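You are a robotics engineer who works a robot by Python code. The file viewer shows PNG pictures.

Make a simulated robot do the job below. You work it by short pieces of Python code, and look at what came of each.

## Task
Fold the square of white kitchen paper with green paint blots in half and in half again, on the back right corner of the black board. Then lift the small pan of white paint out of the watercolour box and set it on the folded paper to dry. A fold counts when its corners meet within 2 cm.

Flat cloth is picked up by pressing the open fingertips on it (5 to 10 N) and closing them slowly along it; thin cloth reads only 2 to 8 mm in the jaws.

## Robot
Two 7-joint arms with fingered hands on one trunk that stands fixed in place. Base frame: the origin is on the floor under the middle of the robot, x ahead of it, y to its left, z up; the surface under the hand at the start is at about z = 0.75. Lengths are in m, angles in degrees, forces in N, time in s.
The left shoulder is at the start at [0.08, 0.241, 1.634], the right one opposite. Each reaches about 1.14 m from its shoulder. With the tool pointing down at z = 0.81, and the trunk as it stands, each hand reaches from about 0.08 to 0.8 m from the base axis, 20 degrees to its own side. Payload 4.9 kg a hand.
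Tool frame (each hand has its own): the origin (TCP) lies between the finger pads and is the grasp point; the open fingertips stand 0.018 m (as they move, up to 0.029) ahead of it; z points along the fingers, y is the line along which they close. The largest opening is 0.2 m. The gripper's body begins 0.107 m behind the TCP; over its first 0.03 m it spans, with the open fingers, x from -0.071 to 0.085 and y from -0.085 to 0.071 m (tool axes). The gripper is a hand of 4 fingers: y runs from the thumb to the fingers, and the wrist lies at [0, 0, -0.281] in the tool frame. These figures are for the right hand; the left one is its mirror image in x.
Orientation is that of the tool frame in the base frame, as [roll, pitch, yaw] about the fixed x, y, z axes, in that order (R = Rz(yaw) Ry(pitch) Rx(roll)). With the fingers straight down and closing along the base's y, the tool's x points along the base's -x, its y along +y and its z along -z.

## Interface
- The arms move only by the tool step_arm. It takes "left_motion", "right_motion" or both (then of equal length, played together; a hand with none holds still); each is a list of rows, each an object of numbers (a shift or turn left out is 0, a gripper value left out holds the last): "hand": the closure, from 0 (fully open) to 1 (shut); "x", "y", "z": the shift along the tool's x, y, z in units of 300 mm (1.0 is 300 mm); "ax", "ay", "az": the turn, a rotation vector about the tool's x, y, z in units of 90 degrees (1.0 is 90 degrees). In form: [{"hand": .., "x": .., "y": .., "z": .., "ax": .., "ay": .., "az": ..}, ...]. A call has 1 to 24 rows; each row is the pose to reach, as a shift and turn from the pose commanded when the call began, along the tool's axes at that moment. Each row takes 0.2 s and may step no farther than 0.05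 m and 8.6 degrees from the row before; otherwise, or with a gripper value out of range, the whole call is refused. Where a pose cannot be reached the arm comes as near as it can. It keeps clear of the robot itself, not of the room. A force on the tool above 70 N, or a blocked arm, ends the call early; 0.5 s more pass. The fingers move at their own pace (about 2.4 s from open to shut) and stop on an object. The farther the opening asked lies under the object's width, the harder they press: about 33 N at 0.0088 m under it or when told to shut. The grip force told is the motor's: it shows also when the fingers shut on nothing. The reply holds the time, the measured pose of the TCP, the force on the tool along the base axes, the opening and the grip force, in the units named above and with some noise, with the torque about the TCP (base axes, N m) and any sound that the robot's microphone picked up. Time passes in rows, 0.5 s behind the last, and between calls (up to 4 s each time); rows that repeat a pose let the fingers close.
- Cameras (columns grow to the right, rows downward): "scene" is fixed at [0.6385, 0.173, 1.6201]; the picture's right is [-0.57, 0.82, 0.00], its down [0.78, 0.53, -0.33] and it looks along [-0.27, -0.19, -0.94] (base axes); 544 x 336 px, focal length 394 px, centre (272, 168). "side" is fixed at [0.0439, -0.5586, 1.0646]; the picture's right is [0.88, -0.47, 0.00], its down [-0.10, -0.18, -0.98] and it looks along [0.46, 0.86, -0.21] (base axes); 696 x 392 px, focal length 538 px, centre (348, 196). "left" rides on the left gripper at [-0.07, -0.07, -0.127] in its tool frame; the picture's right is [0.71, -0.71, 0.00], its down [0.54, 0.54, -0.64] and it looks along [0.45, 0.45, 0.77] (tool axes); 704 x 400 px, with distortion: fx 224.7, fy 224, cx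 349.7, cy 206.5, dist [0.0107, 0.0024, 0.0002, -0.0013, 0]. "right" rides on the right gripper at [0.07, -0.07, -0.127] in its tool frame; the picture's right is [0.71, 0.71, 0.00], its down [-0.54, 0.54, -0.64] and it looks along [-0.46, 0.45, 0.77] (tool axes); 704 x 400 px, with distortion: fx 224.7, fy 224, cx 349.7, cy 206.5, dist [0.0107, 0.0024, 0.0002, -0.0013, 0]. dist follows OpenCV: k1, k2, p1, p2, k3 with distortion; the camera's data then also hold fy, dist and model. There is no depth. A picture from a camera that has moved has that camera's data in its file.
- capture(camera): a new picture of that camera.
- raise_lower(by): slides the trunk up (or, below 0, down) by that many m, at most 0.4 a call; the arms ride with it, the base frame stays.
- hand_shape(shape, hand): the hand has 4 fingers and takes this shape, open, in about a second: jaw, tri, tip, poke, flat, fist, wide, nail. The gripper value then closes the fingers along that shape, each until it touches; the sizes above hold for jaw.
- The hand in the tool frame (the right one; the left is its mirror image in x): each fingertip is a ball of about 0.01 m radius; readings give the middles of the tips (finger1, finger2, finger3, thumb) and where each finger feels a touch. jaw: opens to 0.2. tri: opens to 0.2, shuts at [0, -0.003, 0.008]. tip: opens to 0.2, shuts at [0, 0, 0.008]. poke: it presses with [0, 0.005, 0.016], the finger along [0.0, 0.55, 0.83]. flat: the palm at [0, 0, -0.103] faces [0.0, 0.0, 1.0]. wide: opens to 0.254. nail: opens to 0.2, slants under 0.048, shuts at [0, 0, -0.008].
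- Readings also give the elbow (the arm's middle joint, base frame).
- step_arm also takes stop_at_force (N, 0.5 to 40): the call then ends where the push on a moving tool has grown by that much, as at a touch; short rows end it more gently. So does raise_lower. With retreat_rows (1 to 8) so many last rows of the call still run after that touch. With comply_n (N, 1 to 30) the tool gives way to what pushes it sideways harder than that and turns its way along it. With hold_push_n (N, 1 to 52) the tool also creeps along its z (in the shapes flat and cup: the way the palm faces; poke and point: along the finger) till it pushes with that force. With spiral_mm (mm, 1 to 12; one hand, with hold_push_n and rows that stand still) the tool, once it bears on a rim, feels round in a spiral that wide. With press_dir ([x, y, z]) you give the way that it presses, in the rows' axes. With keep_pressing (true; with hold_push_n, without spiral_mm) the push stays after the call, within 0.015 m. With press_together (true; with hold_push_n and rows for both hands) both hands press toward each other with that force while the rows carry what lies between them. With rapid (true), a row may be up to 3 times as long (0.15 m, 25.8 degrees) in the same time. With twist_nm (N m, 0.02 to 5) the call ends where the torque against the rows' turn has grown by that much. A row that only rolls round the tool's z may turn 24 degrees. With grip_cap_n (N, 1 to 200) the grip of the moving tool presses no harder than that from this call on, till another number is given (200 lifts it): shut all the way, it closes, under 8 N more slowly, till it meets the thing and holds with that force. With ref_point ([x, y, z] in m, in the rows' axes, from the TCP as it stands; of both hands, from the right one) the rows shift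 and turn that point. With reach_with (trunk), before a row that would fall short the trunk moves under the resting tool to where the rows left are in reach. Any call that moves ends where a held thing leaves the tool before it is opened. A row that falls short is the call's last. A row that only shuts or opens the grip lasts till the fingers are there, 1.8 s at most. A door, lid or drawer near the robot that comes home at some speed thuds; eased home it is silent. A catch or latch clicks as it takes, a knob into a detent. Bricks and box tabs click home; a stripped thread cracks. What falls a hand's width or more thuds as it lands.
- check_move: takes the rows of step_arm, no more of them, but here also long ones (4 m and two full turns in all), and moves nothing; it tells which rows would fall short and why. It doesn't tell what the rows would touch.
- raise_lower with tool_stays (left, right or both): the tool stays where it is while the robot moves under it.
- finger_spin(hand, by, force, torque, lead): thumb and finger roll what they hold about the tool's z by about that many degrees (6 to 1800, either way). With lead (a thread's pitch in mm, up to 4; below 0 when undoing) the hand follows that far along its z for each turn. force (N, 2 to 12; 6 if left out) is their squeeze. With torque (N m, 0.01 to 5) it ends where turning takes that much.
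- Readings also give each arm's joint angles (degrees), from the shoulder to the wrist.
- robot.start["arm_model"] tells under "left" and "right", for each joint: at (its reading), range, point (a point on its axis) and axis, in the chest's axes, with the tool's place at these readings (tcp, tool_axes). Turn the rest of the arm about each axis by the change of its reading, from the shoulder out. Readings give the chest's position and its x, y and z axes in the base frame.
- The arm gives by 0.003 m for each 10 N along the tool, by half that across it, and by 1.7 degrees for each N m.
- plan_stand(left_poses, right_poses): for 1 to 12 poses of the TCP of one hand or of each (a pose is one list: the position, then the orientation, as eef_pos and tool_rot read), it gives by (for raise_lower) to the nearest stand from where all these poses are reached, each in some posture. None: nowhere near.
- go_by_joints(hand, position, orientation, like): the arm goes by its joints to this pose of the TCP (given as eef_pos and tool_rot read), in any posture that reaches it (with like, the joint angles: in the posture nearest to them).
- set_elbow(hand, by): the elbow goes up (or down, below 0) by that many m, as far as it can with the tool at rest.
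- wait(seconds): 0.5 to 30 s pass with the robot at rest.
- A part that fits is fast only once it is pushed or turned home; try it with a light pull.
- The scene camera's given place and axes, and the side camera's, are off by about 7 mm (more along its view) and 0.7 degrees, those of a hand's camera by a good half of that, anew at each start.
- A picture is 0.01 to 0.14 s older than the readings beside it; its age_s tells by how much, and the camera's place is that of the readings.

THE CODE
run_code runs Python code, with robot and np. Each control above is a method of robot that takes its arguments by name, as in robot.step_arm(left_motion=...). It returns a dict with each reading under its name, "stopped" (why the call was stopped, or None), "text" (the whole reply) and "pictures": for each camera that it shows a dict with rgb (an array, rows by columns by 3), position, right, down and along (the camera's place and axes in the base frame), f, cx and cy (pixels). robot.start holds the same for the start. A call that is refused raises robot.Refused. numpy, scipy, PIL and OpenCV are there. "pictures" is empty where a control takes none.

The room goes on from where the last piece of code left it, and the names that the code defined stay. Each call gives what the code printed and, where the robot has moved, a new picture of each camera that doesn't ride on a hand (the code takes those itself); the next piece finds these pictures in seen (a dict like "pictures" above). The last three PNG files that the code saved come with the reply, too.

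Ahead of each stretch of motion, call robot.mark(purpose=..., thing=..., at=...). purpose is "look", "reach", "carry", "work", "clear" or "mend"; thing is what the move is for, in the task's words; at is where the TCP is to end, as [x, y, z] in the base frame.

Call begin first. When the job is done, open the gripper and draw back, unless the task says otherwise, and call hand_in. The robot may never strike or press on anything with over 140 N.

Request:
begin()

```text
The code runs in /workdir/runs/start0.
t: 0.0
left_eef_pos: [0.4861, 0.3301, 1.0328]
left_tool_rot: [179.9, -0.1, -180.0]
left_ft_force: [-0.3, -0.7, 0.0]
left_torque: [0.0, -0.03, 0.02]
left_grip_width: 0.1999
left_finger_force: 0.1
left_shape: jaw
left_fingertips: [[-0.1104, 0.0001, 0.008], [0.0001, 0.1103, 0.0081], [0.1101, -0.0006, 0.0083], [0.0006, -0.1094, 0.0077]]
left_joint angles: [10.8, -2.8, 1.4, 116.9, 0.1, -114.0, 77.8]
left_elbow: [0.0999, 0.2446, 1.1846]
right_eef_pos: [0.4897, -0.0879, 0.9327]
right_tool_rot: [180.0, -0.1, 180.0]
right_ft_force: [-0.6, -0.2, -0.2]
right_torque: [-0.01, 0.01, -0.01]
right_grip_width: 0.2
right_finger_force: 0.0
right_shape: jaw
right_fingertips: [[0.1091, -0.0004, 0.0077], [-0.0002, 0.1092, 0.0083], [-0.1087, -0.0001, 0.0078], [0.0, -0.1102, 0.0083]]
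right_joint angles: [-19.5, -2.8, -0.9, 102.6, -0.1, -99.7, -69.6]
right_elbow: [0.0946, -0.2361, 1.1845]
trunk travel left (down, up): [-0.651, 0.189]
chest position: [0.0047, 0.0001, 1.6329]
chest axes: [[1.0, 0.0, -0.0025], [0.0, 1.0, -0.0005], [0.0025, 0.0005, 1.0]]
at 0 s; pictures: scene, side
```

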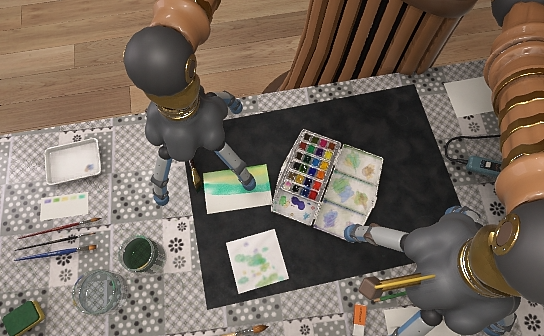

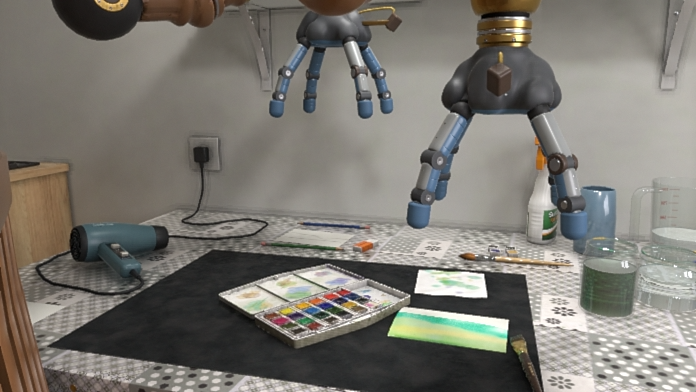

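```python
import numpy as np, cv2
from PIL import Image
print(robot.start.keys())
P={}
for c in ['scene','side','left','right']:
    r=robot.capture(camera=c)
    P[c]=r['pictures'][c]
    print(c,{k:v for k,v in P[c].items() if k!='rgb'})
def sv(a,name,box=None,s=3):
    if isinstance(a,dict): a=a['rgb']
    if box: a=a[box[1]:box[3],box[0]:box[2]]
    Image.fromarray(cv2.resize(np.ascontiguousarray(a),None,fx=s,fy=s,interpolation=cv2.INTER_CUBIC)).save(name)
sv(P['scene'],'a.png',(160,70,480,336),4)
sv(P['left'],'b.png',None,2)
sv(P['right'],'c.png',None,2)
print(robot.start['arm_model'])
print(robot.start['text'])
```

```text
dict_keys(['stopped', 'text', 't', 'left_eef_pos', 'left_tool_rot', 'left_ft_force', 'left_torque', 'left_grip_width', 'left_finger_force', 'left_shape', 'left_fingertips', 'left_joint angles', 'left_elbow', 'right_eef_pos', 'right_tool_rot', 'right_ft_force', 'right_torque', 'right_grip_width', 'right_finger_force', 'right_shape', 'right_fingertips', 'right_joint angles', 'right_elbow', 'trunk travel left (down, up)', 'chest position', 'chest axes', 'pictures', 'arm_model'])
scene {'position': array([0.6385, 0.173 , 1.6201]), 'right': array([-0.5655,  0.8247,  0.    ]), 'down': array([ 0.7784,  0.5338, -0.3304]), 'along': array([-0.2725, -0.1868, -0.9438]), 'f': 393.5, 'cx': 272.0, 'cy': 168.0, 'age_s': 0.104}
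side {'position': array([ 0.0439, -0.5586,  1.0646]), 'right': array([ 0.8821, -0.4711,  0.    ]), 'down': array([-0.0969, -0.1814, -0.9786]), 'along': array([ 0.4611,  0.8632, -0.2056]), 'f': 538.5, 'cx': 348.0, 'cy': 196.0, 'age_s': 0.107}
left {'position': array([0.5566, 0.2595, 1.1598]), 'right': array([-0.7069, -0.7073,  0.0016]), 'down': array([-0.5409,  0.5421,  0.6431]), 'along': array([-0.4557,  0.4537, -0.7658]), 'f': 224.7, 'cx': 349.7, 'cy': 206.5, 'fy': 224.0, 'dist': array([ 0.0107,  0.0024,  0.0002, -0.0013,  0.    ]), 'model': 'radial', 'age_s': 0.046}
right {'position': array([ 0.4202, -0.1599,  1.0587]), 'right': array([-7.071e-01,  7.071e-01,  7.000e-04]), 'down': array([0.5428, 0.5424, 0.6412]), 'along': array([ 0.453 ,  0.4538, -0.7674]), 'f': 224.7, 'cx': 349.7, 'cy': 206.5, 'fy': 224.0, 'dist': array([ 0.0107,  0.0024,  0.0002, -0.0013,  0.    ]), 'model': 'radial', 'age_s': 0.042}
{'left': {'at': [10.85, -2.83, 1.43, 116.88, 0.09, -113.97, 77.76], 'range': [[-107.0, 107.0], [-66.0, 124.0], [-147.0, 147.0], [2.0, 147.0], [-164.0, 164.0], [-115.0, 115.0], [-172.0, 172.0]], 'point': [[0.0757, 0.24, 0.1108], [0.076, 0.2401, 0.0005], [0.0698, 0.2389, -0.1336], [0.0958, 0.245, -0.4482], [0.2302, 0.2742, -0.4318], [0.4804, 0.3285, -0.3167], [0.4806, 0.3285, -0.3867]], 'axis': [[-0.0025, -0.0005, 1.0], [0.1882, -0.9821, -0.0001], [0.046, 0.0088, 0.9989], [0.2127, -0.9771, -0.0012], [-0.8914, -0.1935, -0.4099], [0.212, -0.9773, 0.0003], [-0.0039, -0.0006, 1.0]], 'slides': [False, False, False, False, False, False, False], 'tcp': [0.4815, 0.3287, -0.5974], 'tool_axes': [[-1.0, -0.0001, -0.0039], [-0.0001, 1.0, 0.0006], [0.0039, 0.0006, -1.0]]}, 'right': {'at': [-19.53, -2.78, -0.9, 102.59, -0.07, -99.74, -69.58], 'range': [[-107.0, 107.0], [-66.0, 124.0], [-147.0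, 147.0], [2.0, 147.0], [-164.0, 164.0], [-115.0, 115.0], [-172.0, 172.0]], 'point': [[0.0757, -0.2419, 0.1105], [0.076, -0.2418, 0.0002], [0.0702, -0.2439, -0.1338], [0.0954, -0.2344, -0.4484], [0.224, -0.1865, -0.4664], [0.4831, -0.09, -0.4179], [0.4834, -0.0899, -0.4879]], 'axis': [[0.0025, 0.0005, -1.0], [0.3344, -0.9424, 0.0003], [-0.0433, -0.0157, -0.9989], [0.3491, -0.9371, -0.0004], [0.923, 0.3437, 0.1729], [0.3488, -0.9372, 0.0009], [0.0039, 0.0005, -1.0]], 'slides': [False, False, False, False, False, False, False], 'tcp': [0.4842, -0.0898, -0.6986], 'tool_axes': [[-1.0, 0.0001, -0.0039], [0.0001, 1.0, 0.0005], [0.0039, 0.0005, -1.0]]}}
t: 0.0
left_eef_pos: [0.4861, 0.3301, 1.0328]
left_tool_rot: [179.9, -0.1, -180.0]
left_ft_force: [-0.3, -0.7, 0.0]
left_torque: [0.0, -0.03, 0.02]
left_grip_width: 0.1999
left_finger_force: 0.1
left_shape: jaw
left_fingertips: [[-0.1104, 0.0001, 0.008], [0.0001, 0.1103, 0.0081], [0.1101, -0.0006, 0.0083], [0.0006, -0.1094, 0.0077]]
left_joint angles: [10.8, -2.8, 1.4, 116.9, 0.1, -114.0, 77.8]
left_elbow: [0.0999, 0.2446, 1.1846]
right_eef_pos: [0.4897, -0.0879, 0.9327]
right_tool_rot: [180.0, -0.1, 180.0]
right_ft_force: [-0.6, -0.2, -0.2]
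right_torque: [-0.01, 0.01, -0.01]
right_grip_width: 0.2
right_finger_force: 0.0
right_shape: jaw
right_fingertips: [[0.1091, -0.0004, 0.0077], [-0.0002, 0.1092, 0.0083], [-0.1087, -0.0001, 0.0078], [0.0, -0.1102, 0.0083]]
right_joint angles: [-19.5, -2.8, -0.9, 102.6, -0.1, -99.7, -69.6]
right_elbow: [0.0946, -0.2361, 1.1845]
trunk travel left (down, up): [-0.651, 0.189]
chest position: [0.0047, 0.0001, 1.6329]
chest axes: [[1.0, 0.0, -0.0025], [0.0, 1.0, -0.0005], [0.0025, 0.0005, 1.0]]
at 0 s; pictures: a.png, b.png, c.png
```

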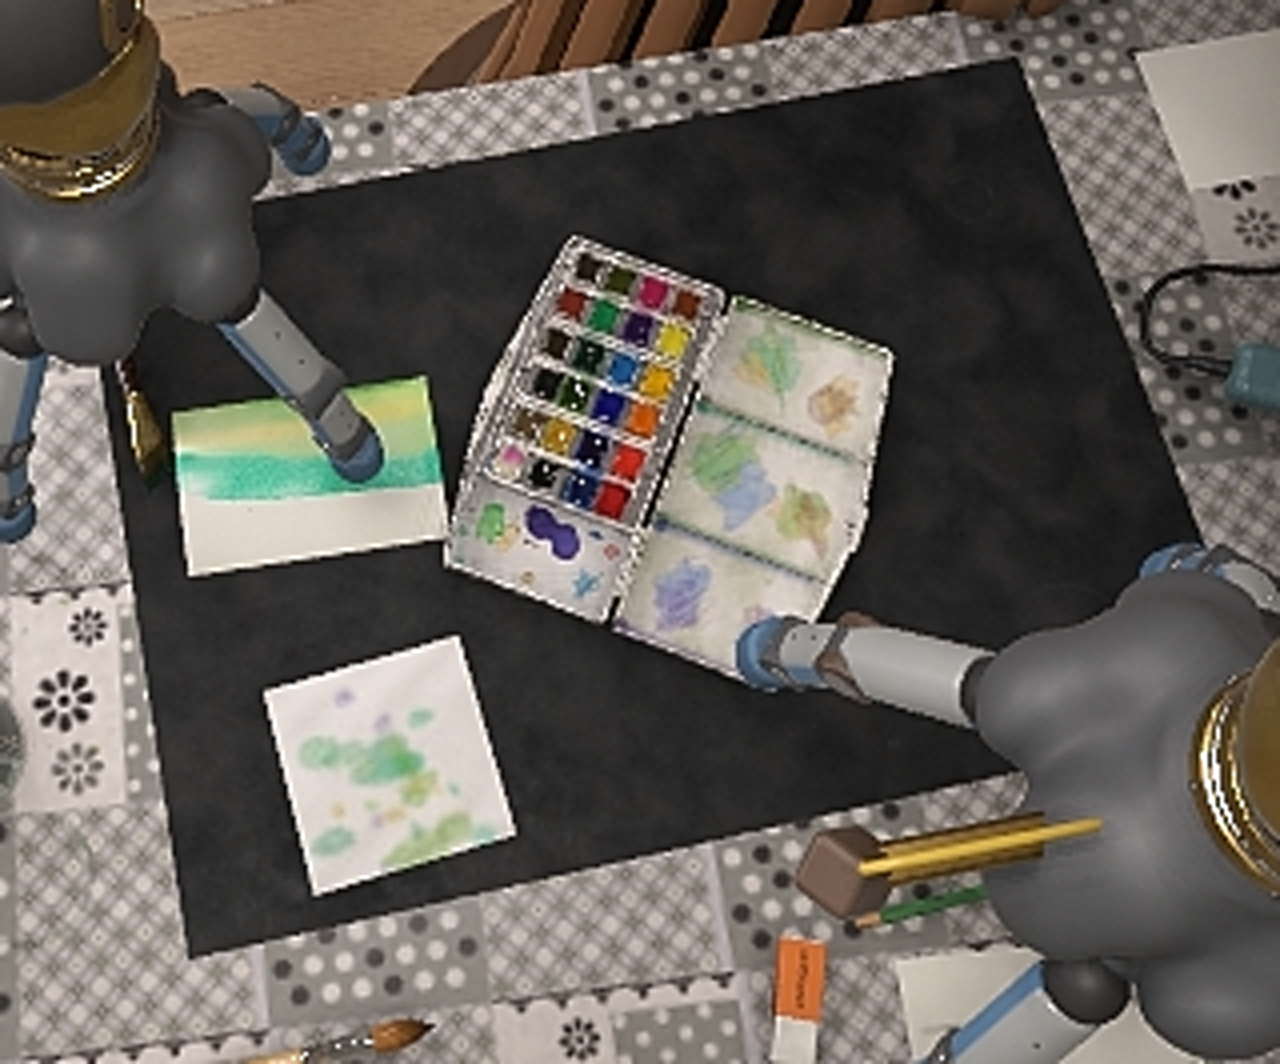

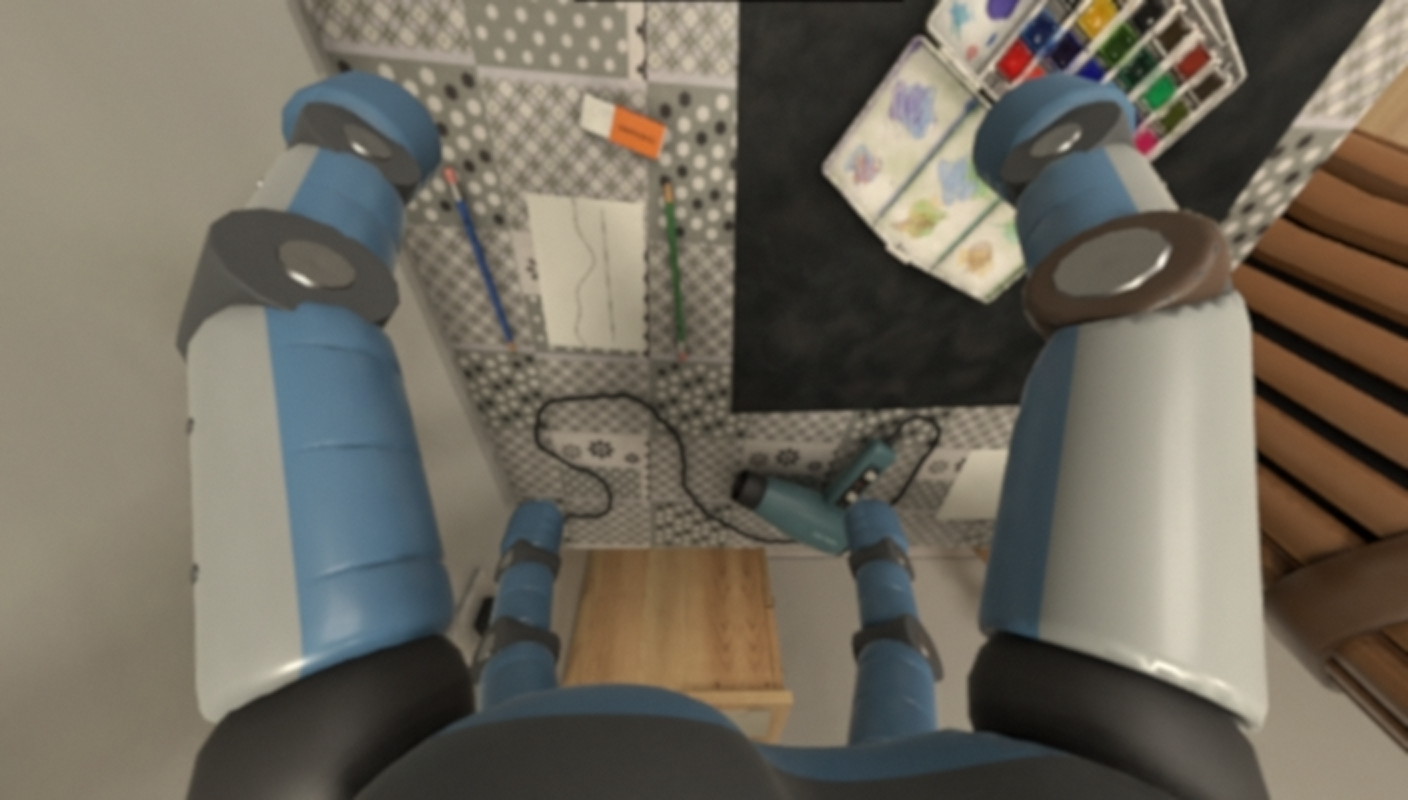

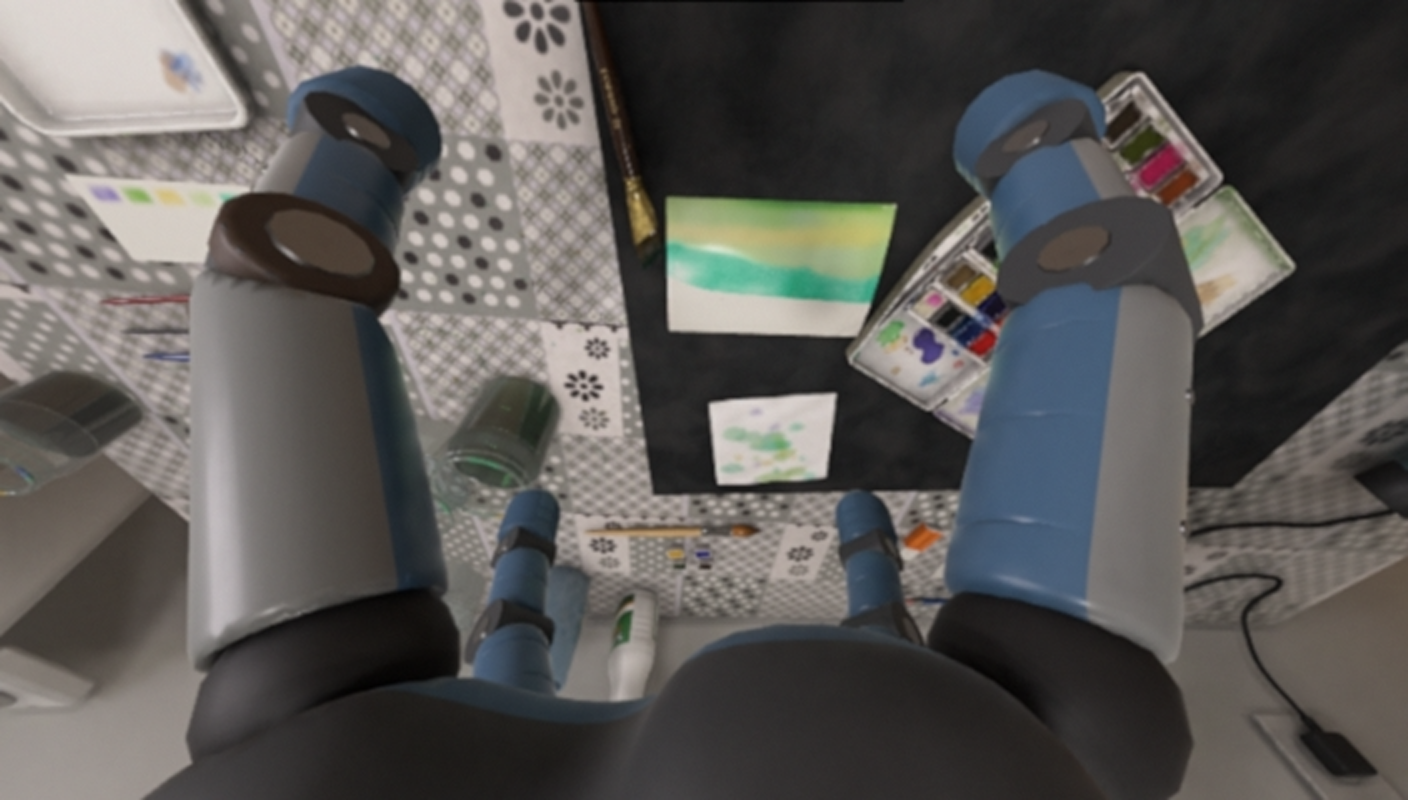

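```python
from scipy.spatial.transform import Rotation as Rot
def ray(p,u,v):
    if 'dist' in p:
        K=np.array([[p['f'],0,p['cx']],[0,p['fy'],p['cy']],[0,0,1]])
        x,y=cv2.undistortPoints(np.array([[[u,v]]],float),K,np.array(p['dist']))[0,0]
    else:
        x=(u-p['cx'])/p['f']; y=(v-p['cy'])/p['f']
    d=x*np.array(p['right'])+y*np.array(p['down'])+np.array(p['along'])
    return np.array(p['position']),d/np.linalg.norm(d)
def onz(p,u,v,z):
    o,d=ray(p,u,v); return o+d*(z-o[2])/d[2]
def proj(p,X):
    X=np.array(X,float)-np.array(p['position'])
    c=np.array([X@np.array(p['right']),X@np.array(p['down']),X@np.array(p['along'])])
    if 'dist' in p:
        K=np.array([[p['f'],0,p['cx']],[0,p['fy'],p['cy']],[0,0,1]])
        return cv2.projectPoints(c[None],np.zeros(3),np.zeros(3),K,np.array(p['dist']))[0][0,0]
    return np.array([p['cx']+p['f']*c[0]/c[2],p['cy']+p['f']*c[1]/c[2]])
def tri(obs):
    A=np.zeros((3,3));b=np.zeros(3)
    rs=[ray(*o) for o in obs]
    for o,d in rs:
        M=np.eye(3)-np.outer(d,d);A+=M;b+=M@o
    X=np.linalg.solve(A,b)
    return X,[round(float(np.linalg.norm(np.cross(X-o,d))),4) for o,d in rs]
np.set_printoptions(precision=4,suppress=True)
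def avg(c,n=6):
    ps=[robot.capture(camera=c)['pictures'][c] for i in range(n)]
    p=dict(ps[-1]); p['rgb']=np.mean([q['rgb'] for q in ps],0).round().astype(np.uint8); return p
for c in P: P[c]=avg(c)
P0=dict(P)
sv(P['side'],'a.png',(200,230,560,392),4)
sv(P['scene'],'b.png',(260,120,390,250),9)
sv(P['right'],'c.png',(310,80,530,270),6)
```

```text
at 0 s; pictures: a.png, b.png, c.png
```

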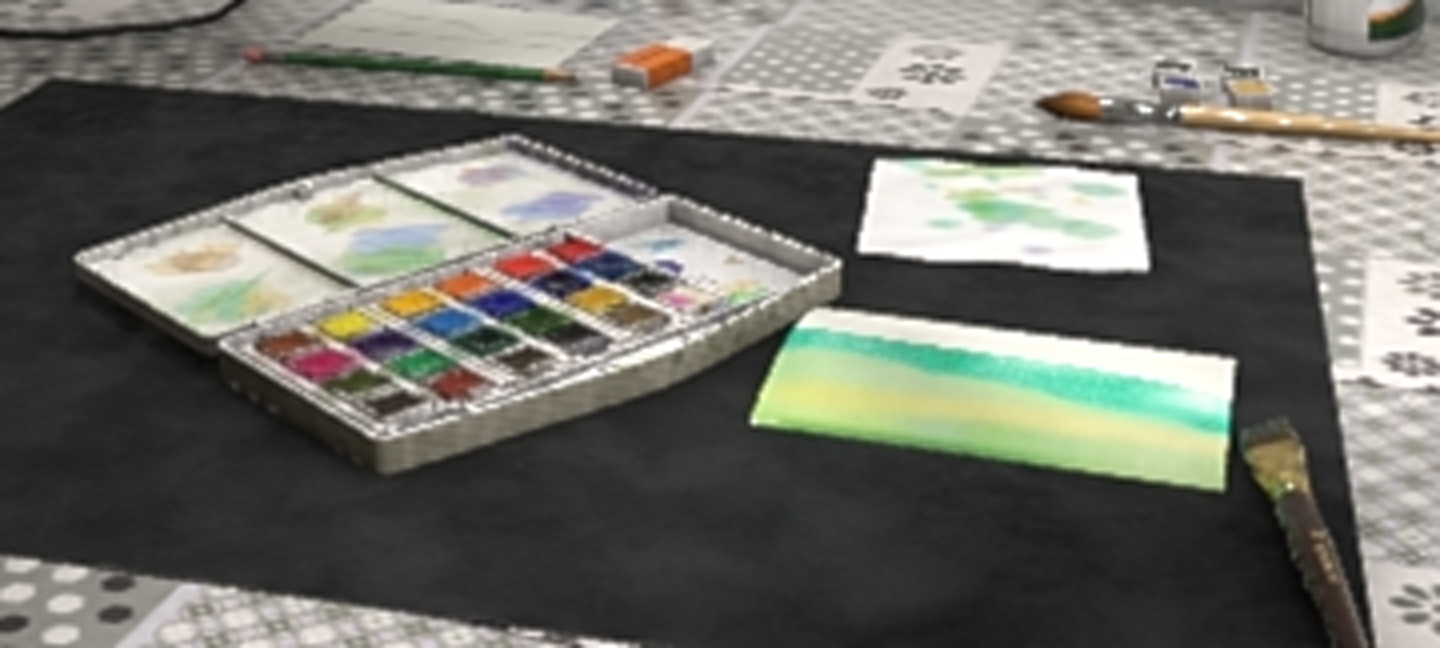

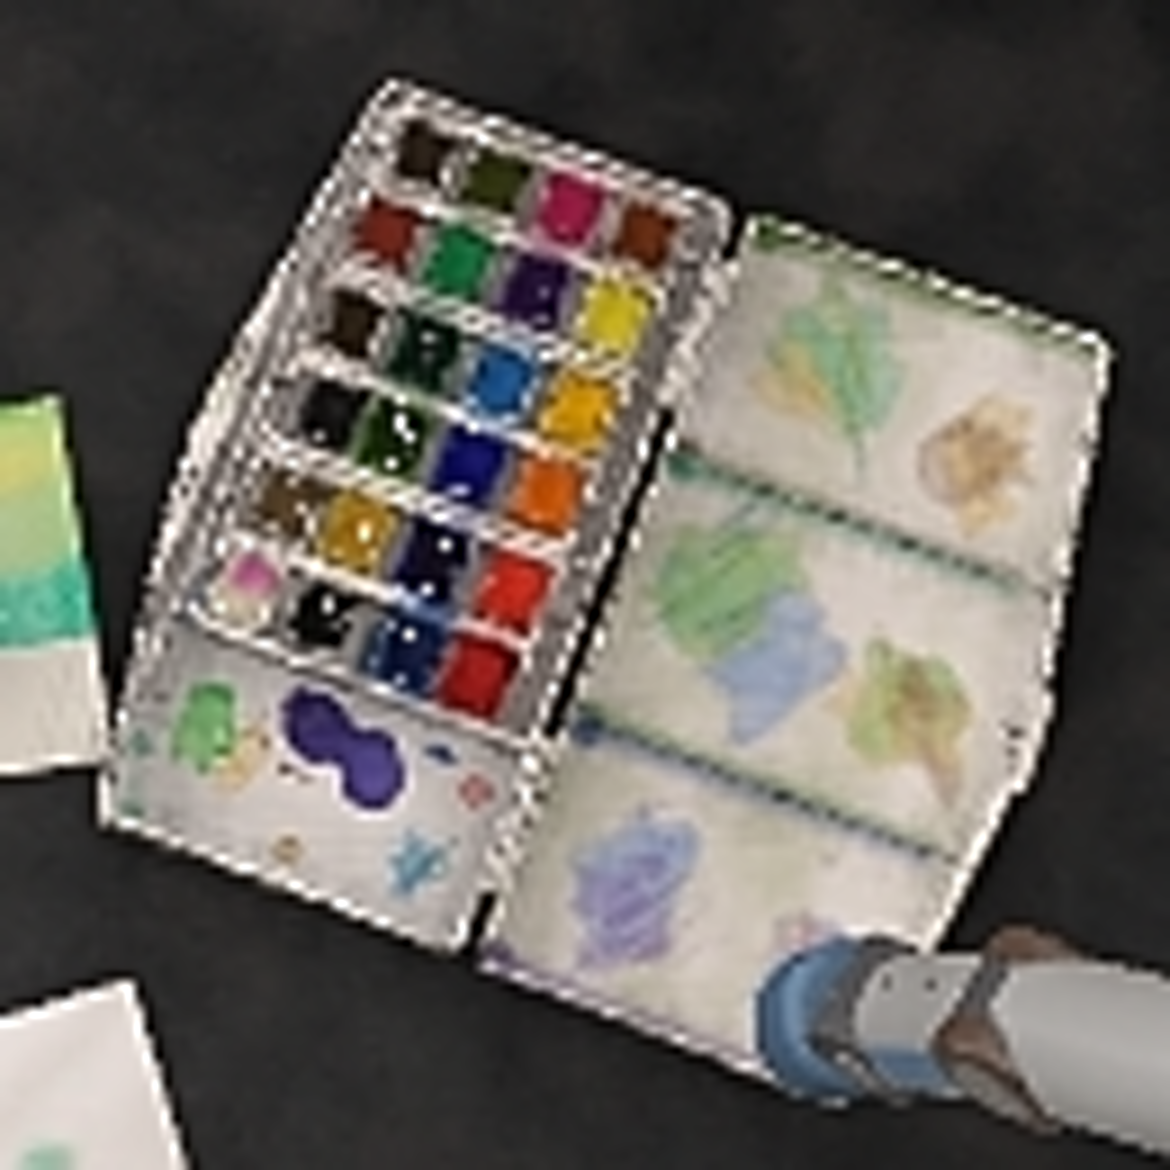

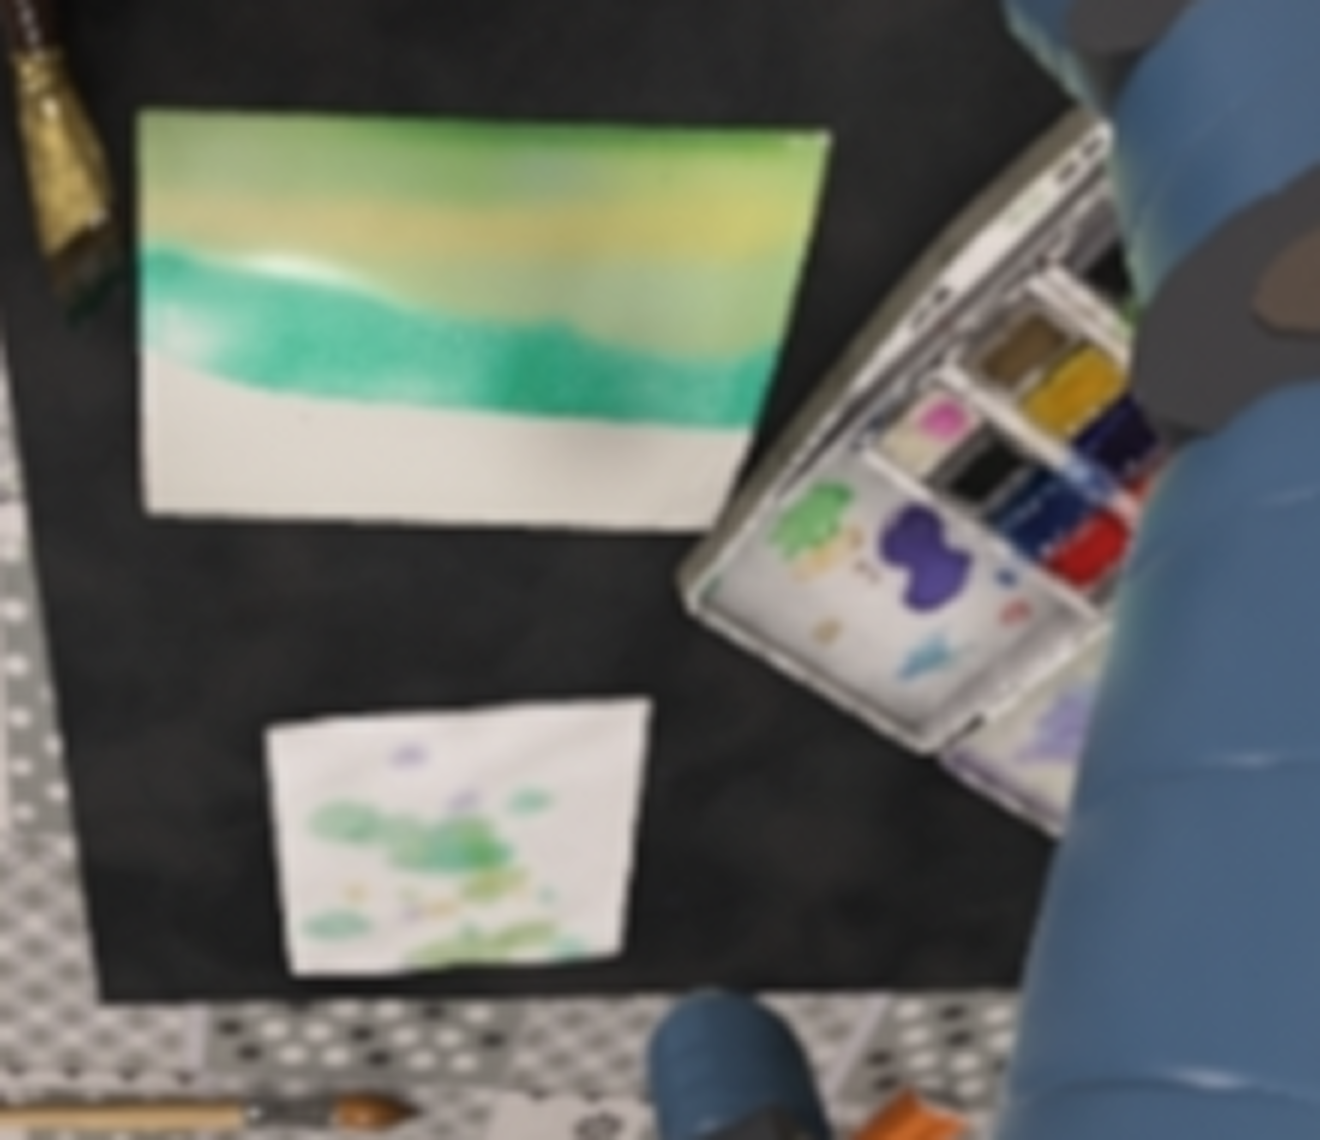

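```python
def c2(box,s,u,v): return (box[0]+u/s,box[1]+v/s)
sc=lambda u,v:(P0['scene'],*c2((160,70),4,u,v))
sc2=lambda u,v:(P0['scene'],*c2((260,120),9,u,v))
sd=lambda u,v:(P0['side'],*c2((200,230),4,u,v))
rt=lambda u,v:(P0['right'],*c2((310,80),6,u,v))
pts={'A':[sc(264,690),sd(1150,271),rt(265,727)],
'B':[sc(458,635),sd(858,254),rt(652,698)],
'C':[sc(516,833),sd(874,158),rt(621,955)],
'D':[sc(315,895),sd(1138,174),rt(292,976)],
'board':[sc(190,958),sd(1302,180),rt(102,1001)],
'p1':[sc(172,412),sd(1225,490),rt(137,110)],
'p2':[sc(427,376),sd(750,423),rt(832,131)],
'p3':[sc(189,576),sd(1237,357),rt(147,514)],
'pink':[sc2(253,573),sd(678,300),rt(942,418)],
'boxc':[sc2(100,820),sd(840,262),rt(685,600)],
'boxc2':[sc2(465,950),sd(668,197),rt(930,750)],
}
for k,o in pts.items():
    print(k,*tri(o),[onz(*q,0.753)[:2] for q in o])
for k,q in {'b1':sc(1018,57),'jar':(P0['scene'],141,253),'jar2':(P0['scene'],97,292)}.items(): print(k,onz(*q,0.753))
```

```text
A [0.5879 0.0165 0.7494] [0.0012, 0.0023, 0.0029] [array([0.5876, 0.0161]), array([0.5796, 0.0054]), array([0.5866, 0.0178])]
B [0.5026 0.0869 0.7483] [0.0011, 0.0038, 0.004] [array([0.5026, 0.0866]), array([0.4936, 0.07  ]), array([0.5013, 0.0882])]
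C [0.5722 0.1726 0.7485] [0.001, 0.0031, 0.0036] [array([0.5725, 0.1717]), array([0.5615, 0.155 ]), array([0.5705, 0.173 ])]
D [0.6589 0.1024 0.7483] [0.0009, 0.0028, 0.0032] [array([0.6584, 0.102 ]), array([0.6472, 0.0869]), array([0.6561, 0.1024])]
board [0.72   0.0676 0.7452] [0.0019, 0.0016, 0.0032] [array([0.7202, 0.0669]), array([0.7022, 0.0494]), array([0.7118, 0.0651])]
p1 [ 0.4898 -0.1232  0.7497] [0.0022, 0.0023, 0.0034] [array([ 0.489 , -0.1239]), array([ 0.4841, -0.1312]), array([ 0.4896, -0.1202])]
p2 [ 0.3882 -0.0148  0.7487] [0.0024, 0.0042, 0.0034] [array([ 0.3869, -0.0144]), array([ 0.3834, -0.0287]), array([ 0.3885, -0.0131])]
p3 [ 0.5606 -0.0559  0.7497] [0.0015, 0.0023, 0.0032] [array([ 0.5604, -0.0566]), array([ 0.5539, -0.0649]), array([ 0.5591, -0.0537])]
pink [0.4031 0.0552 0.7614] [0.0021, 0.0038, 0.0032] [array([0.3987, 0.0536]), array([0.4119, 0.0648]), array([0.4028, 0.0654])]
boxc [0.4756 0.059  0.759 ] [0.0006, 0.0024, 0.0024] [array([0.474 , 0.0578]), array([0.4832, 0.0667]), array([0.4762, 0.0664])]
boxc2 [0.4537 0.1506 0.7594] [0.0022, 0.0044, 0.0033] [array([0.45  , 0.1506]), array([0.4606, 0.1561]), array([0.4546, 0.1622])]
b1 [0.0002 0.1713 0.753 ]
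jar [ 0.7102 -0.1226  0.753 ]
jar2 [ 0.8241 -0.1459  0.753 ]
at 0 s; pictures: none, as the robot has not moved
```

```python
A_=np.array([0.5878,0.0163]);B_=np.array([0.5026,0.0868]);C_=np.array([0.5723,0.1722]);D_=np.array([0.6586,0.1022])
ctr=(A_+B_+C_+D_)/4
e1=((A_-B_)+(D_-C_)); e1/=np.linalg.norm(e1); e2=np.array([-e1[1],e1[0]])
print(ctr,e1,np.degrees(np.arctan2(e1[1],e1[0])))
E1=np.r_[e1,0];E2=np.r_[e2,0];EZ=np.array([0,0,1.])
def Rdown(ydir):
    y=np.array([ydir[0],ydir[1],0.]);y/=np.linalg.norm(y);z=np.array([0,0,-1.]);return np.c_[np.cross(y,z),y,z]
def lean(R,d,deg): # wrist leans toward horizontal direction d
    ax=np.cross(EZ,np.array([d[0],d[1],0.]));ax/=np.linalg.norm(ax)
    return Rot.from_rotvec(ax*np.radians(deg)).as_matrix()@R
def eul(R): return list(Rot.from_matrix(R).as_euler('xyz',degrees=True))
def Rm(e): return Rot.from_euler('xyz',e,degrees=True).as_matrix()
last=robot.start
CMD={h:[np.array(last[h+'_eef_pos']),Rm(last[h+'_tool_rot'])] for h in('left','right')}
HV={'left':0.,'right':0.}
def rows_for(h,poses):
    p0,R0=CMD[h];rows=[]
    for p,R,g in poses:
        d=R0.T@(np.array(p)-p0)/0.3; a=Rot.from_matrix(R0.T@R).as_rotvec()/(np.pi/2)
        r=dict(x=float(d[0]),y=float(d[1]),z=float(d[2]),ax=float(a[0]),ay=float(a[1]),az=float(a[2]))
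        if g is not None: r['hand']=float(np.clip(g,0,1))
        rows.append(r)
    return rows
def show(r,h='right'):
    print('t',r['t'],'stopped',r['stopped'],'| pos',r[h+'_eef_pos'],'rot',r[h+'_tool_rot'],'F',r[h+'_ft_force'],'w',r[h+'_grip_width'],'gf',r[h+'_finger_force'])
def sync(h,r):
    CMD[h]=[np.array(r[h+'_eef_pos']),Rm(r[h+'_tool_rot'])]
def play(h,poses,**kw):
    global last
    r=robot.step_arm(**{h+'_motion':rows_for(h,poses)},**kw); last=r
    if r['stopped'] or 'hold_push_n' in kw: sync(h,r)
    else: CMD[h]=[np.array(poses[-1][0],float),poses[-1][1]]
    for q in poses:
        if q[2] is not None: HV[h]=q[2]
    show(r,h); return r
def seg(p0,R0,p1,R1,n,g0=None,g1=None,ease=True):
    out=[];rv=Rot.from_matrix(R1@R0.T).as_rotvec()
    for i in range(1,n+1):
        t=i/n
        if ease: t=0.5*t+0.5*(3*t*t-2*t**3)
        out.append((np.array(p0)+(np.array(p1)-np.array(p0))*t,Rot.from_rotvec(rv*t).as_matrix()@R0,None if g1 is None else g0+(g1-g0)*t))
    return out
R1=Rdown(-e1);R2=Rdown(e2)
print(eul(R1),eul(R2))
poses=[[*ctr,0.77,*eul(R1)],[*ctr,0.85,*eul(R1)],[*(ctr+0.03*e1),0.775,*eul(lean(R1,e1,40))],[*ctr,0.77,*eul(R2)],[*(ctr-0.03*e2),0.775,*eul(lean(R2,-e2,40))],[0.403,0.06,0.77,*eul(Rdown([0.97,0.23]))]]
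print(robot.plan_stand(right_poses=[[float(x) for x in p] for p in poses])['text'])
S=P0['scene'];Sd=P0['side']
print('jar top',tri([(S,139,254),(Sd,610,240)]),'eraser',tri([(S,360,316),(Sd,363,246)]),'brush tip',onz(S,267,326,0.755))
print('jar foot',onz(Sd,607,312,0.75))
sv(P0['side'],'a.png',(400,255,500,310),12)
```

```text
[0.5803 0.0944] [ 0.7736 -0.6337] -39.3257735853305
[np.float64(-180.0), np.float64(0.0), np.float64(-129.3257735853305)] [np.float64(180.0), np.float64(0.0), np.float64(140.6742264146695)]
by: -0.5
jar top (array([ 0.7065, -0.0924,  0.8496]), [0.001, 0.001]) eraser (array([0.553 , 0.3342, 0.7475]), [0.0015, 0.0015]) brush tip [0.6765 0.1867 0.755 ]
jar foot [ 0.697  -0.1071  0.75  ]
at 0 s; pictures: scene, side, a.png
```

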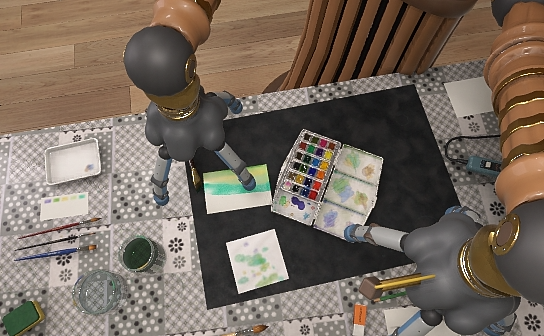

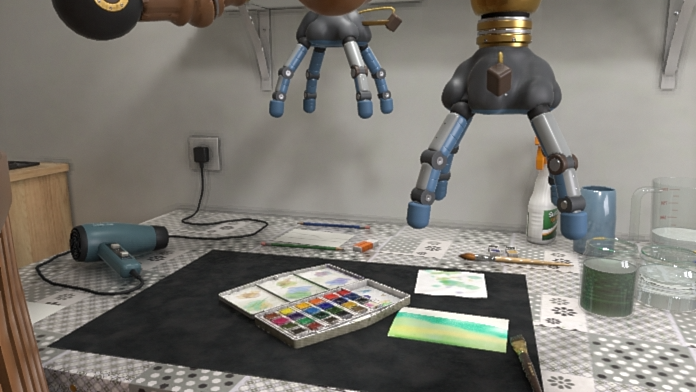

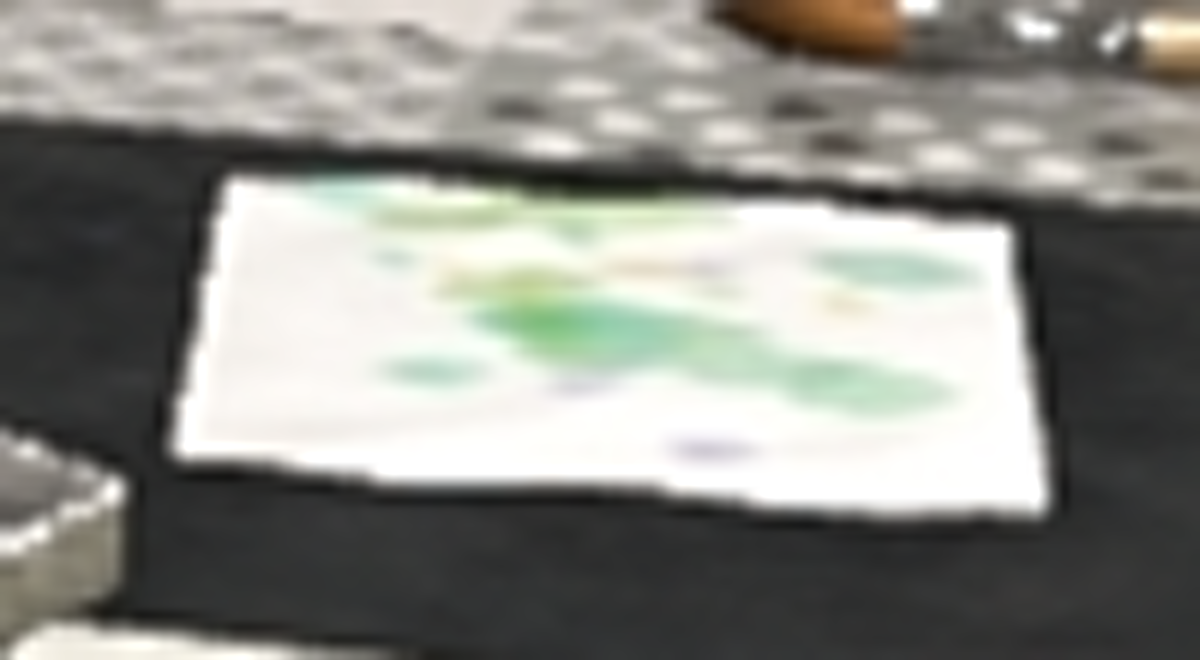

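```python
def ps(h,p,R):
    r=robot.plan_stand(**{h+'_poses':[[float(x) for x in [*p,*eul(R)]]]}); return r['text']
for h in ('right','left'):
    print(h)
    for nm,p,R in [('down',[*ctr,0.77],R1),('up',[*ctr,0.85],R1),
      ('+e1 30',[*(ctr+0.03*e1),0.775],lean(R1,e1,30)),('+e1 45',[*(ctr+0.03*e1),0.775],lean(R1,e1,45)),
      ('-e1 45',[*(ctr-0.03*e1),0.775],lean(R1,-e1,45)),
      ('down2',[*ctr,0.77],R2),('-e2 45',[*(ctr-0.03*e2),0.775],lean(R2,-e2,45)),('+e2 35',[*(ctr+0.03*e2),0.775],lean(R2,e2,35)),
      ('pan',[0.403,0.06,0.77],Rdown([0.97,0.23]))]:
        print('  ',nm,ps(h,p,R))
```

```text
right
   down by: -0.3
   up by: -0.2
   +e1 30 by: -0.5
   +e1 45 by: -0.6
   -e1 45 by: -0.4
   down2 by: -0.3
   -e2 45 by: -0.1
   +e2 35 by: -0.6
   pan by: -0.1
left
   down by: -0.2
   up by: -0.1
   +e1 30 by: -0.5
   +e1 45 by: -0.6
   -e1 45 by: -0.1
   down2 by: -0.2
   -e2 45 by: -0.5
   +e2 35 by: -0.4
   pan by: 0.0
at 0 s; pictures: scene, side
```

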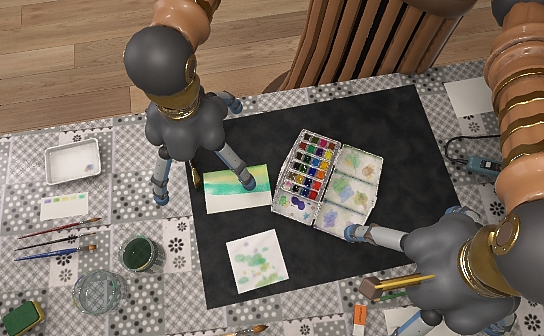

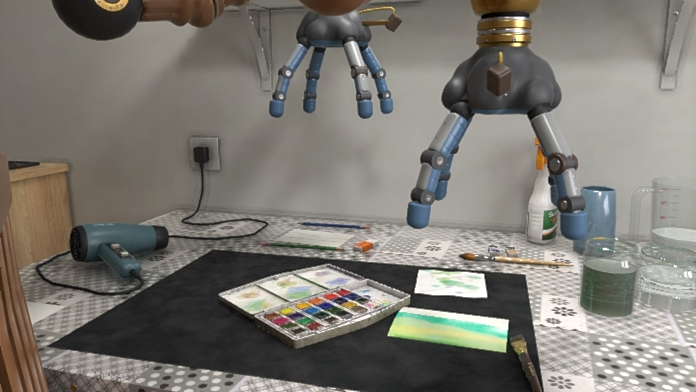

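```python
def chk(h,poses):
    r=robot.check_move(**{h+'_motion':rows_for(h,poses)}); print(r['text'])
for dz in (0,0.15):
  up=np.array([0,0,dz])
  P3=lambda xy,z:np.r_[xy,z]
  print('dz',dz)
  chk('right',[(P3(ctr,0.9),R1,None),(P3(ctr,0.77)+up,R1,None),(P3(ctr,0.83)+up,R1,None),(P3(ctr+0.03*e1,0.775)+up,lean(R1,e1,30),None),(P3(ctr+0.03*e1,0.775)+up,lean(R1,e1,45),None)])
  chk('right',[(P3(ctr,0.9),R2,None),(P3(ctr,0.77)+up,R2,None),(P3(ctr,0.83)+up,R2,None),(P3(ctr-0.03*e2,0.775)+up,lean(R2,-e2,30),None),(P3(ctr-0.03*e2,0.775)+up,lean(R2,-e2,45),None)])
chk('left',[(P3(ctr,0.9),R2,None),(P3(ctr,0.77),R2,None)])
```

```text
dz 0
right hand would fall short: row 4, 5 (row 4: the arm is stretched; short by 0.021 m and 10.0 degrees; the last pose is in reach with the trunk moved by -0.3 m; with reach_with the robot looks for a place from which the rows are in reach)
right fingertips at the last pose, as now bent (base frame): [[0.528, -0.007, 0.77], [0.538, 0.126, 0.847], [0.667, 0.162, 0.77], [0.658, 0.028, 0.692]]
every row is in reach
right fingertips at the last pose, as now bent (base frame): [[0.479, 0.143, 0.77], [0.612, 0.134, 0.847], [0.648, 0.005, 0.77], [0.514, 0.014, 0.692]]
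dz 0.15
every row is in reach
right fingertips at the last pose, as now bent (base frame): [[0.528, -0.007, 0.92], [0.538, 0.126, 0.997], [0.666, 0.162, 0.92], [0.658, 0.028, 0.842]]
every row is in reach
right fingertips at the last pose, as now bent (base frame): [[0.479, 0.143, 0.92], [0.612, 0.134, 0.997], [0.647, 0.005, 0.92], [0.514, 0.014, 0.842]]
every row is in reach
left fingertips at the last pose, as now bent (base frame): [[0.665, 0.023, 0.764], [0.65, 0.178, 0.764], [0.495, 0.163, 0.764], [0.511, 0.008, 0.764]]
at 0 s; pictures: scene, side
```

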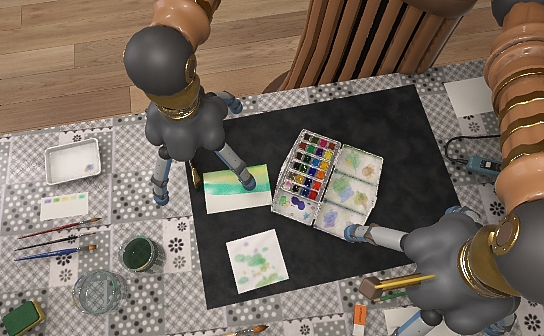

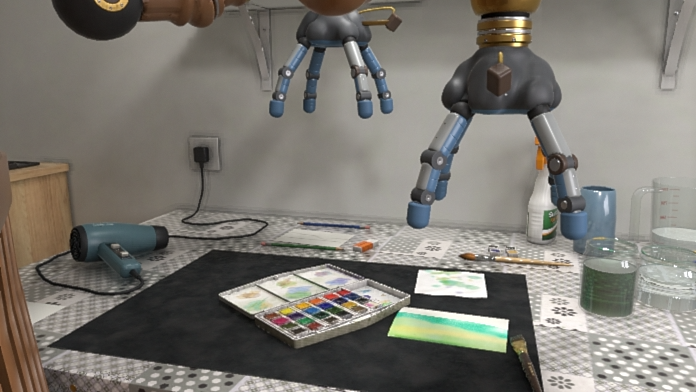

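```python
up=np.array([0,0,0.13])
chk('right',[(P3(ctr,0.9),R1,None),(P3(ctr,0.77)+up,R1,None),(P3(ctr+0.035*e1,0.775)+up,lean(R1,e1,30),None),(P3(ctr+0.035*e1,0.775)+up,lean(R1,e1,45),None),(P3(ctr+0.08*e1,0.785)+up,lean(R1,e1,45),None)])
robot.mark(purpose='reach',thing='square of white kitchen paper',at=[float(ctr[0]),float(ctr[1]),0.77])
r=robot.hand_shape(shape='tip',hand='right'); print(r['text'])
```

```text
right hand would fall short: row 4, 5 (row 4: the arm is stretched; short by 0.001 m and 4.0 degrees; the last pose is in reach with the trunk moved by -0.2 m; with reach_with the robot looks for a place from which the rows are in reach)
right fingertips at the last pose, as now bent (base frame): [[0.567, -0.038, 0.91], [0.576, 0.095, 0.987], [0.705, 0.13, 0.91], [0.696, -0.003, 0.832]]
t: 0.9
left_eef_pos: [0.4863, 0.3301, 1.033]
left_tool_rot: [-180.0, -0.1, -180.0]
left_ft_force: [-0.2, -1.3, -0.9]
left_torque: [-0.02, 0.03, -0.02]
left_grip_width: 0.1999
left_finger_force: 0.1
left_shape: jaw
left_fingertips: [[-0.1104, 0.0001, 0.008], [0.0001, 0.1103, 0.0081], [0.1101, -0.0006, 0.0083], [0.0006, -0.1094, 0.0077]]
left_joint angles: [10.9, -2.8, 1.4, 116.8, 0.1, -114.1, 77.8]
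left_elbow: [0.0999, 0.2446, 1.1846]
right_eef_pos: [0.4898, -0.0879, 0.9331]
right_tool_rot: [-179.9, -0.1, 180.0]
right_ft_force: [0.6, 0.6, 0.8]
right_torque: [-0.01, 0.0, -0.01]
right_grip_width: 0.2
right_finger_force: 0.1
right_shape: tip
right_fingertips: [[0.1448, 0.0001, -0.0129], [-0.0002, 0.1092, 0.0083], [-0.1452, 0.0001, -0.0116], [0.0, -0.1102, 0.0083]]
right_joint angles: [-19.5, -2.7, -0.9, 102.6, -0.1, -99.9, -69.6]
right_elbow: [0.1001, -0.2349, 1.1854]
trunk travel left (down, up): [-0.651, 0.189]
chest position: [0.0046, 0.0001, 1.6329]
chest axes: [[1.0, 0.0, -0.0025], [0.0, 1.0, -0.0005], [0.0025, 0.0005, 1.0]]
at 1 s; pictures: scene, side
```

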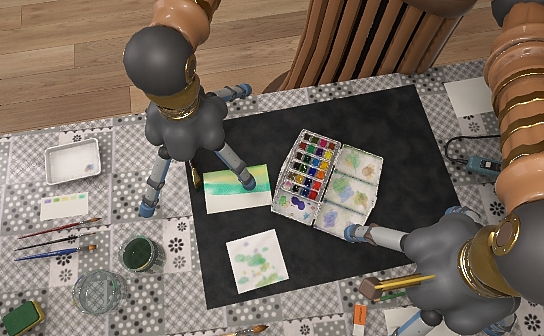

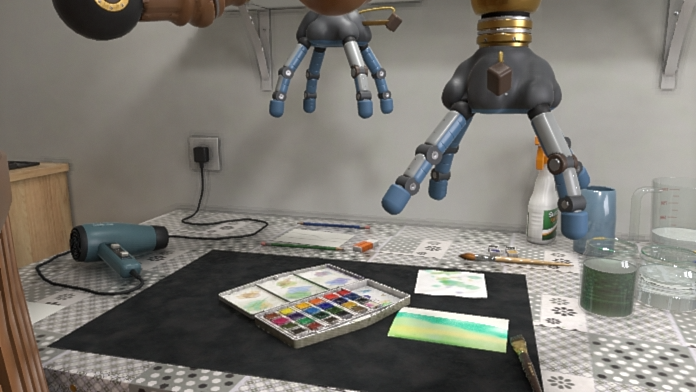

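```python
p0,R0=CMD['right']
r=play('right',seg(p0,R0,P3(ctr,0.96),R1,10,0,0.8))
H1=avg('right',4)
r=robot.raise_lower(by=-0.14); last=r
print(r['text'])
sync('right',r);sync('left',r)
H2=avg('right',4)
sv(H1,'a.png',None,2);sv(H2,'b.png',None,2)
```

```text
t 4.2 stopped None | pos [0.5782, 0.0936, 0.9613] rot [-179.7, -0.1, -129.6] F [-0.4, 0.0, 0.4] w 0.0402 gf 0.0
t: 6.4
left_eef_pos: [0.4862, 0.3298, 0.8932]
left_tool_rot: [-180.0, -0.1, -180.0]
left_ft_force: [-0.1, -0.3, -0.4]
left_torque: [-0.01, 0.0, 0.02]
left_grip_width: 0.1999
left_finger_force: 0.2
left_shape: jaw
left_fingertips: [[-0.1104, 0.0001, 0.008], [0.0001, 0.1103, 0.0081], [0.1101, -0.0006, 0.0083], [0.0006, -0.1094, 0.0077]]
left_joint angles: [9.7, -2.9, 2.5, 117.1, 0.2, -114.1, 77.9]
left_elbow: [0.0952, 0.2457, 1.0444]
right_eef_pos: [0.5776, 0.0924, 0.8215]
right_tool_rot: [-179.7, 0.0, -129.2]
right_ft_force: [0.5, -0.7, -0.4]
right_torque: [0.0, -0.02, 0.01]
right_grip_width: 0.0397
right_finger_force: 0.1
right_shape: tip
right_fingertips: [[0.1448, -0.0006, -0.0124], [-0.0008, 0.0299, 0.0081], [-0.1454, -0.0006, -0.0122], [-0.0002, -0.0297, 0.0086]]
right_joint angles: [-26.4, 18.8, -10.4, 80.1, 3.0, -98.3, -104.1]
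right_elbow: [0.2392, -0.1505, 1.0819]
trunk travel left (down, up): [-0.511, 0.329]
chest position: [0.0048, 0.0025, 1.4938]
chest axes: [[1.0, 0.0, -0.0029], [0.0, 1.0, -0.0011], [0.0029, 0.0011, 1.0]]
at 6 s; pictures: scene, side, a.png, b.png
```

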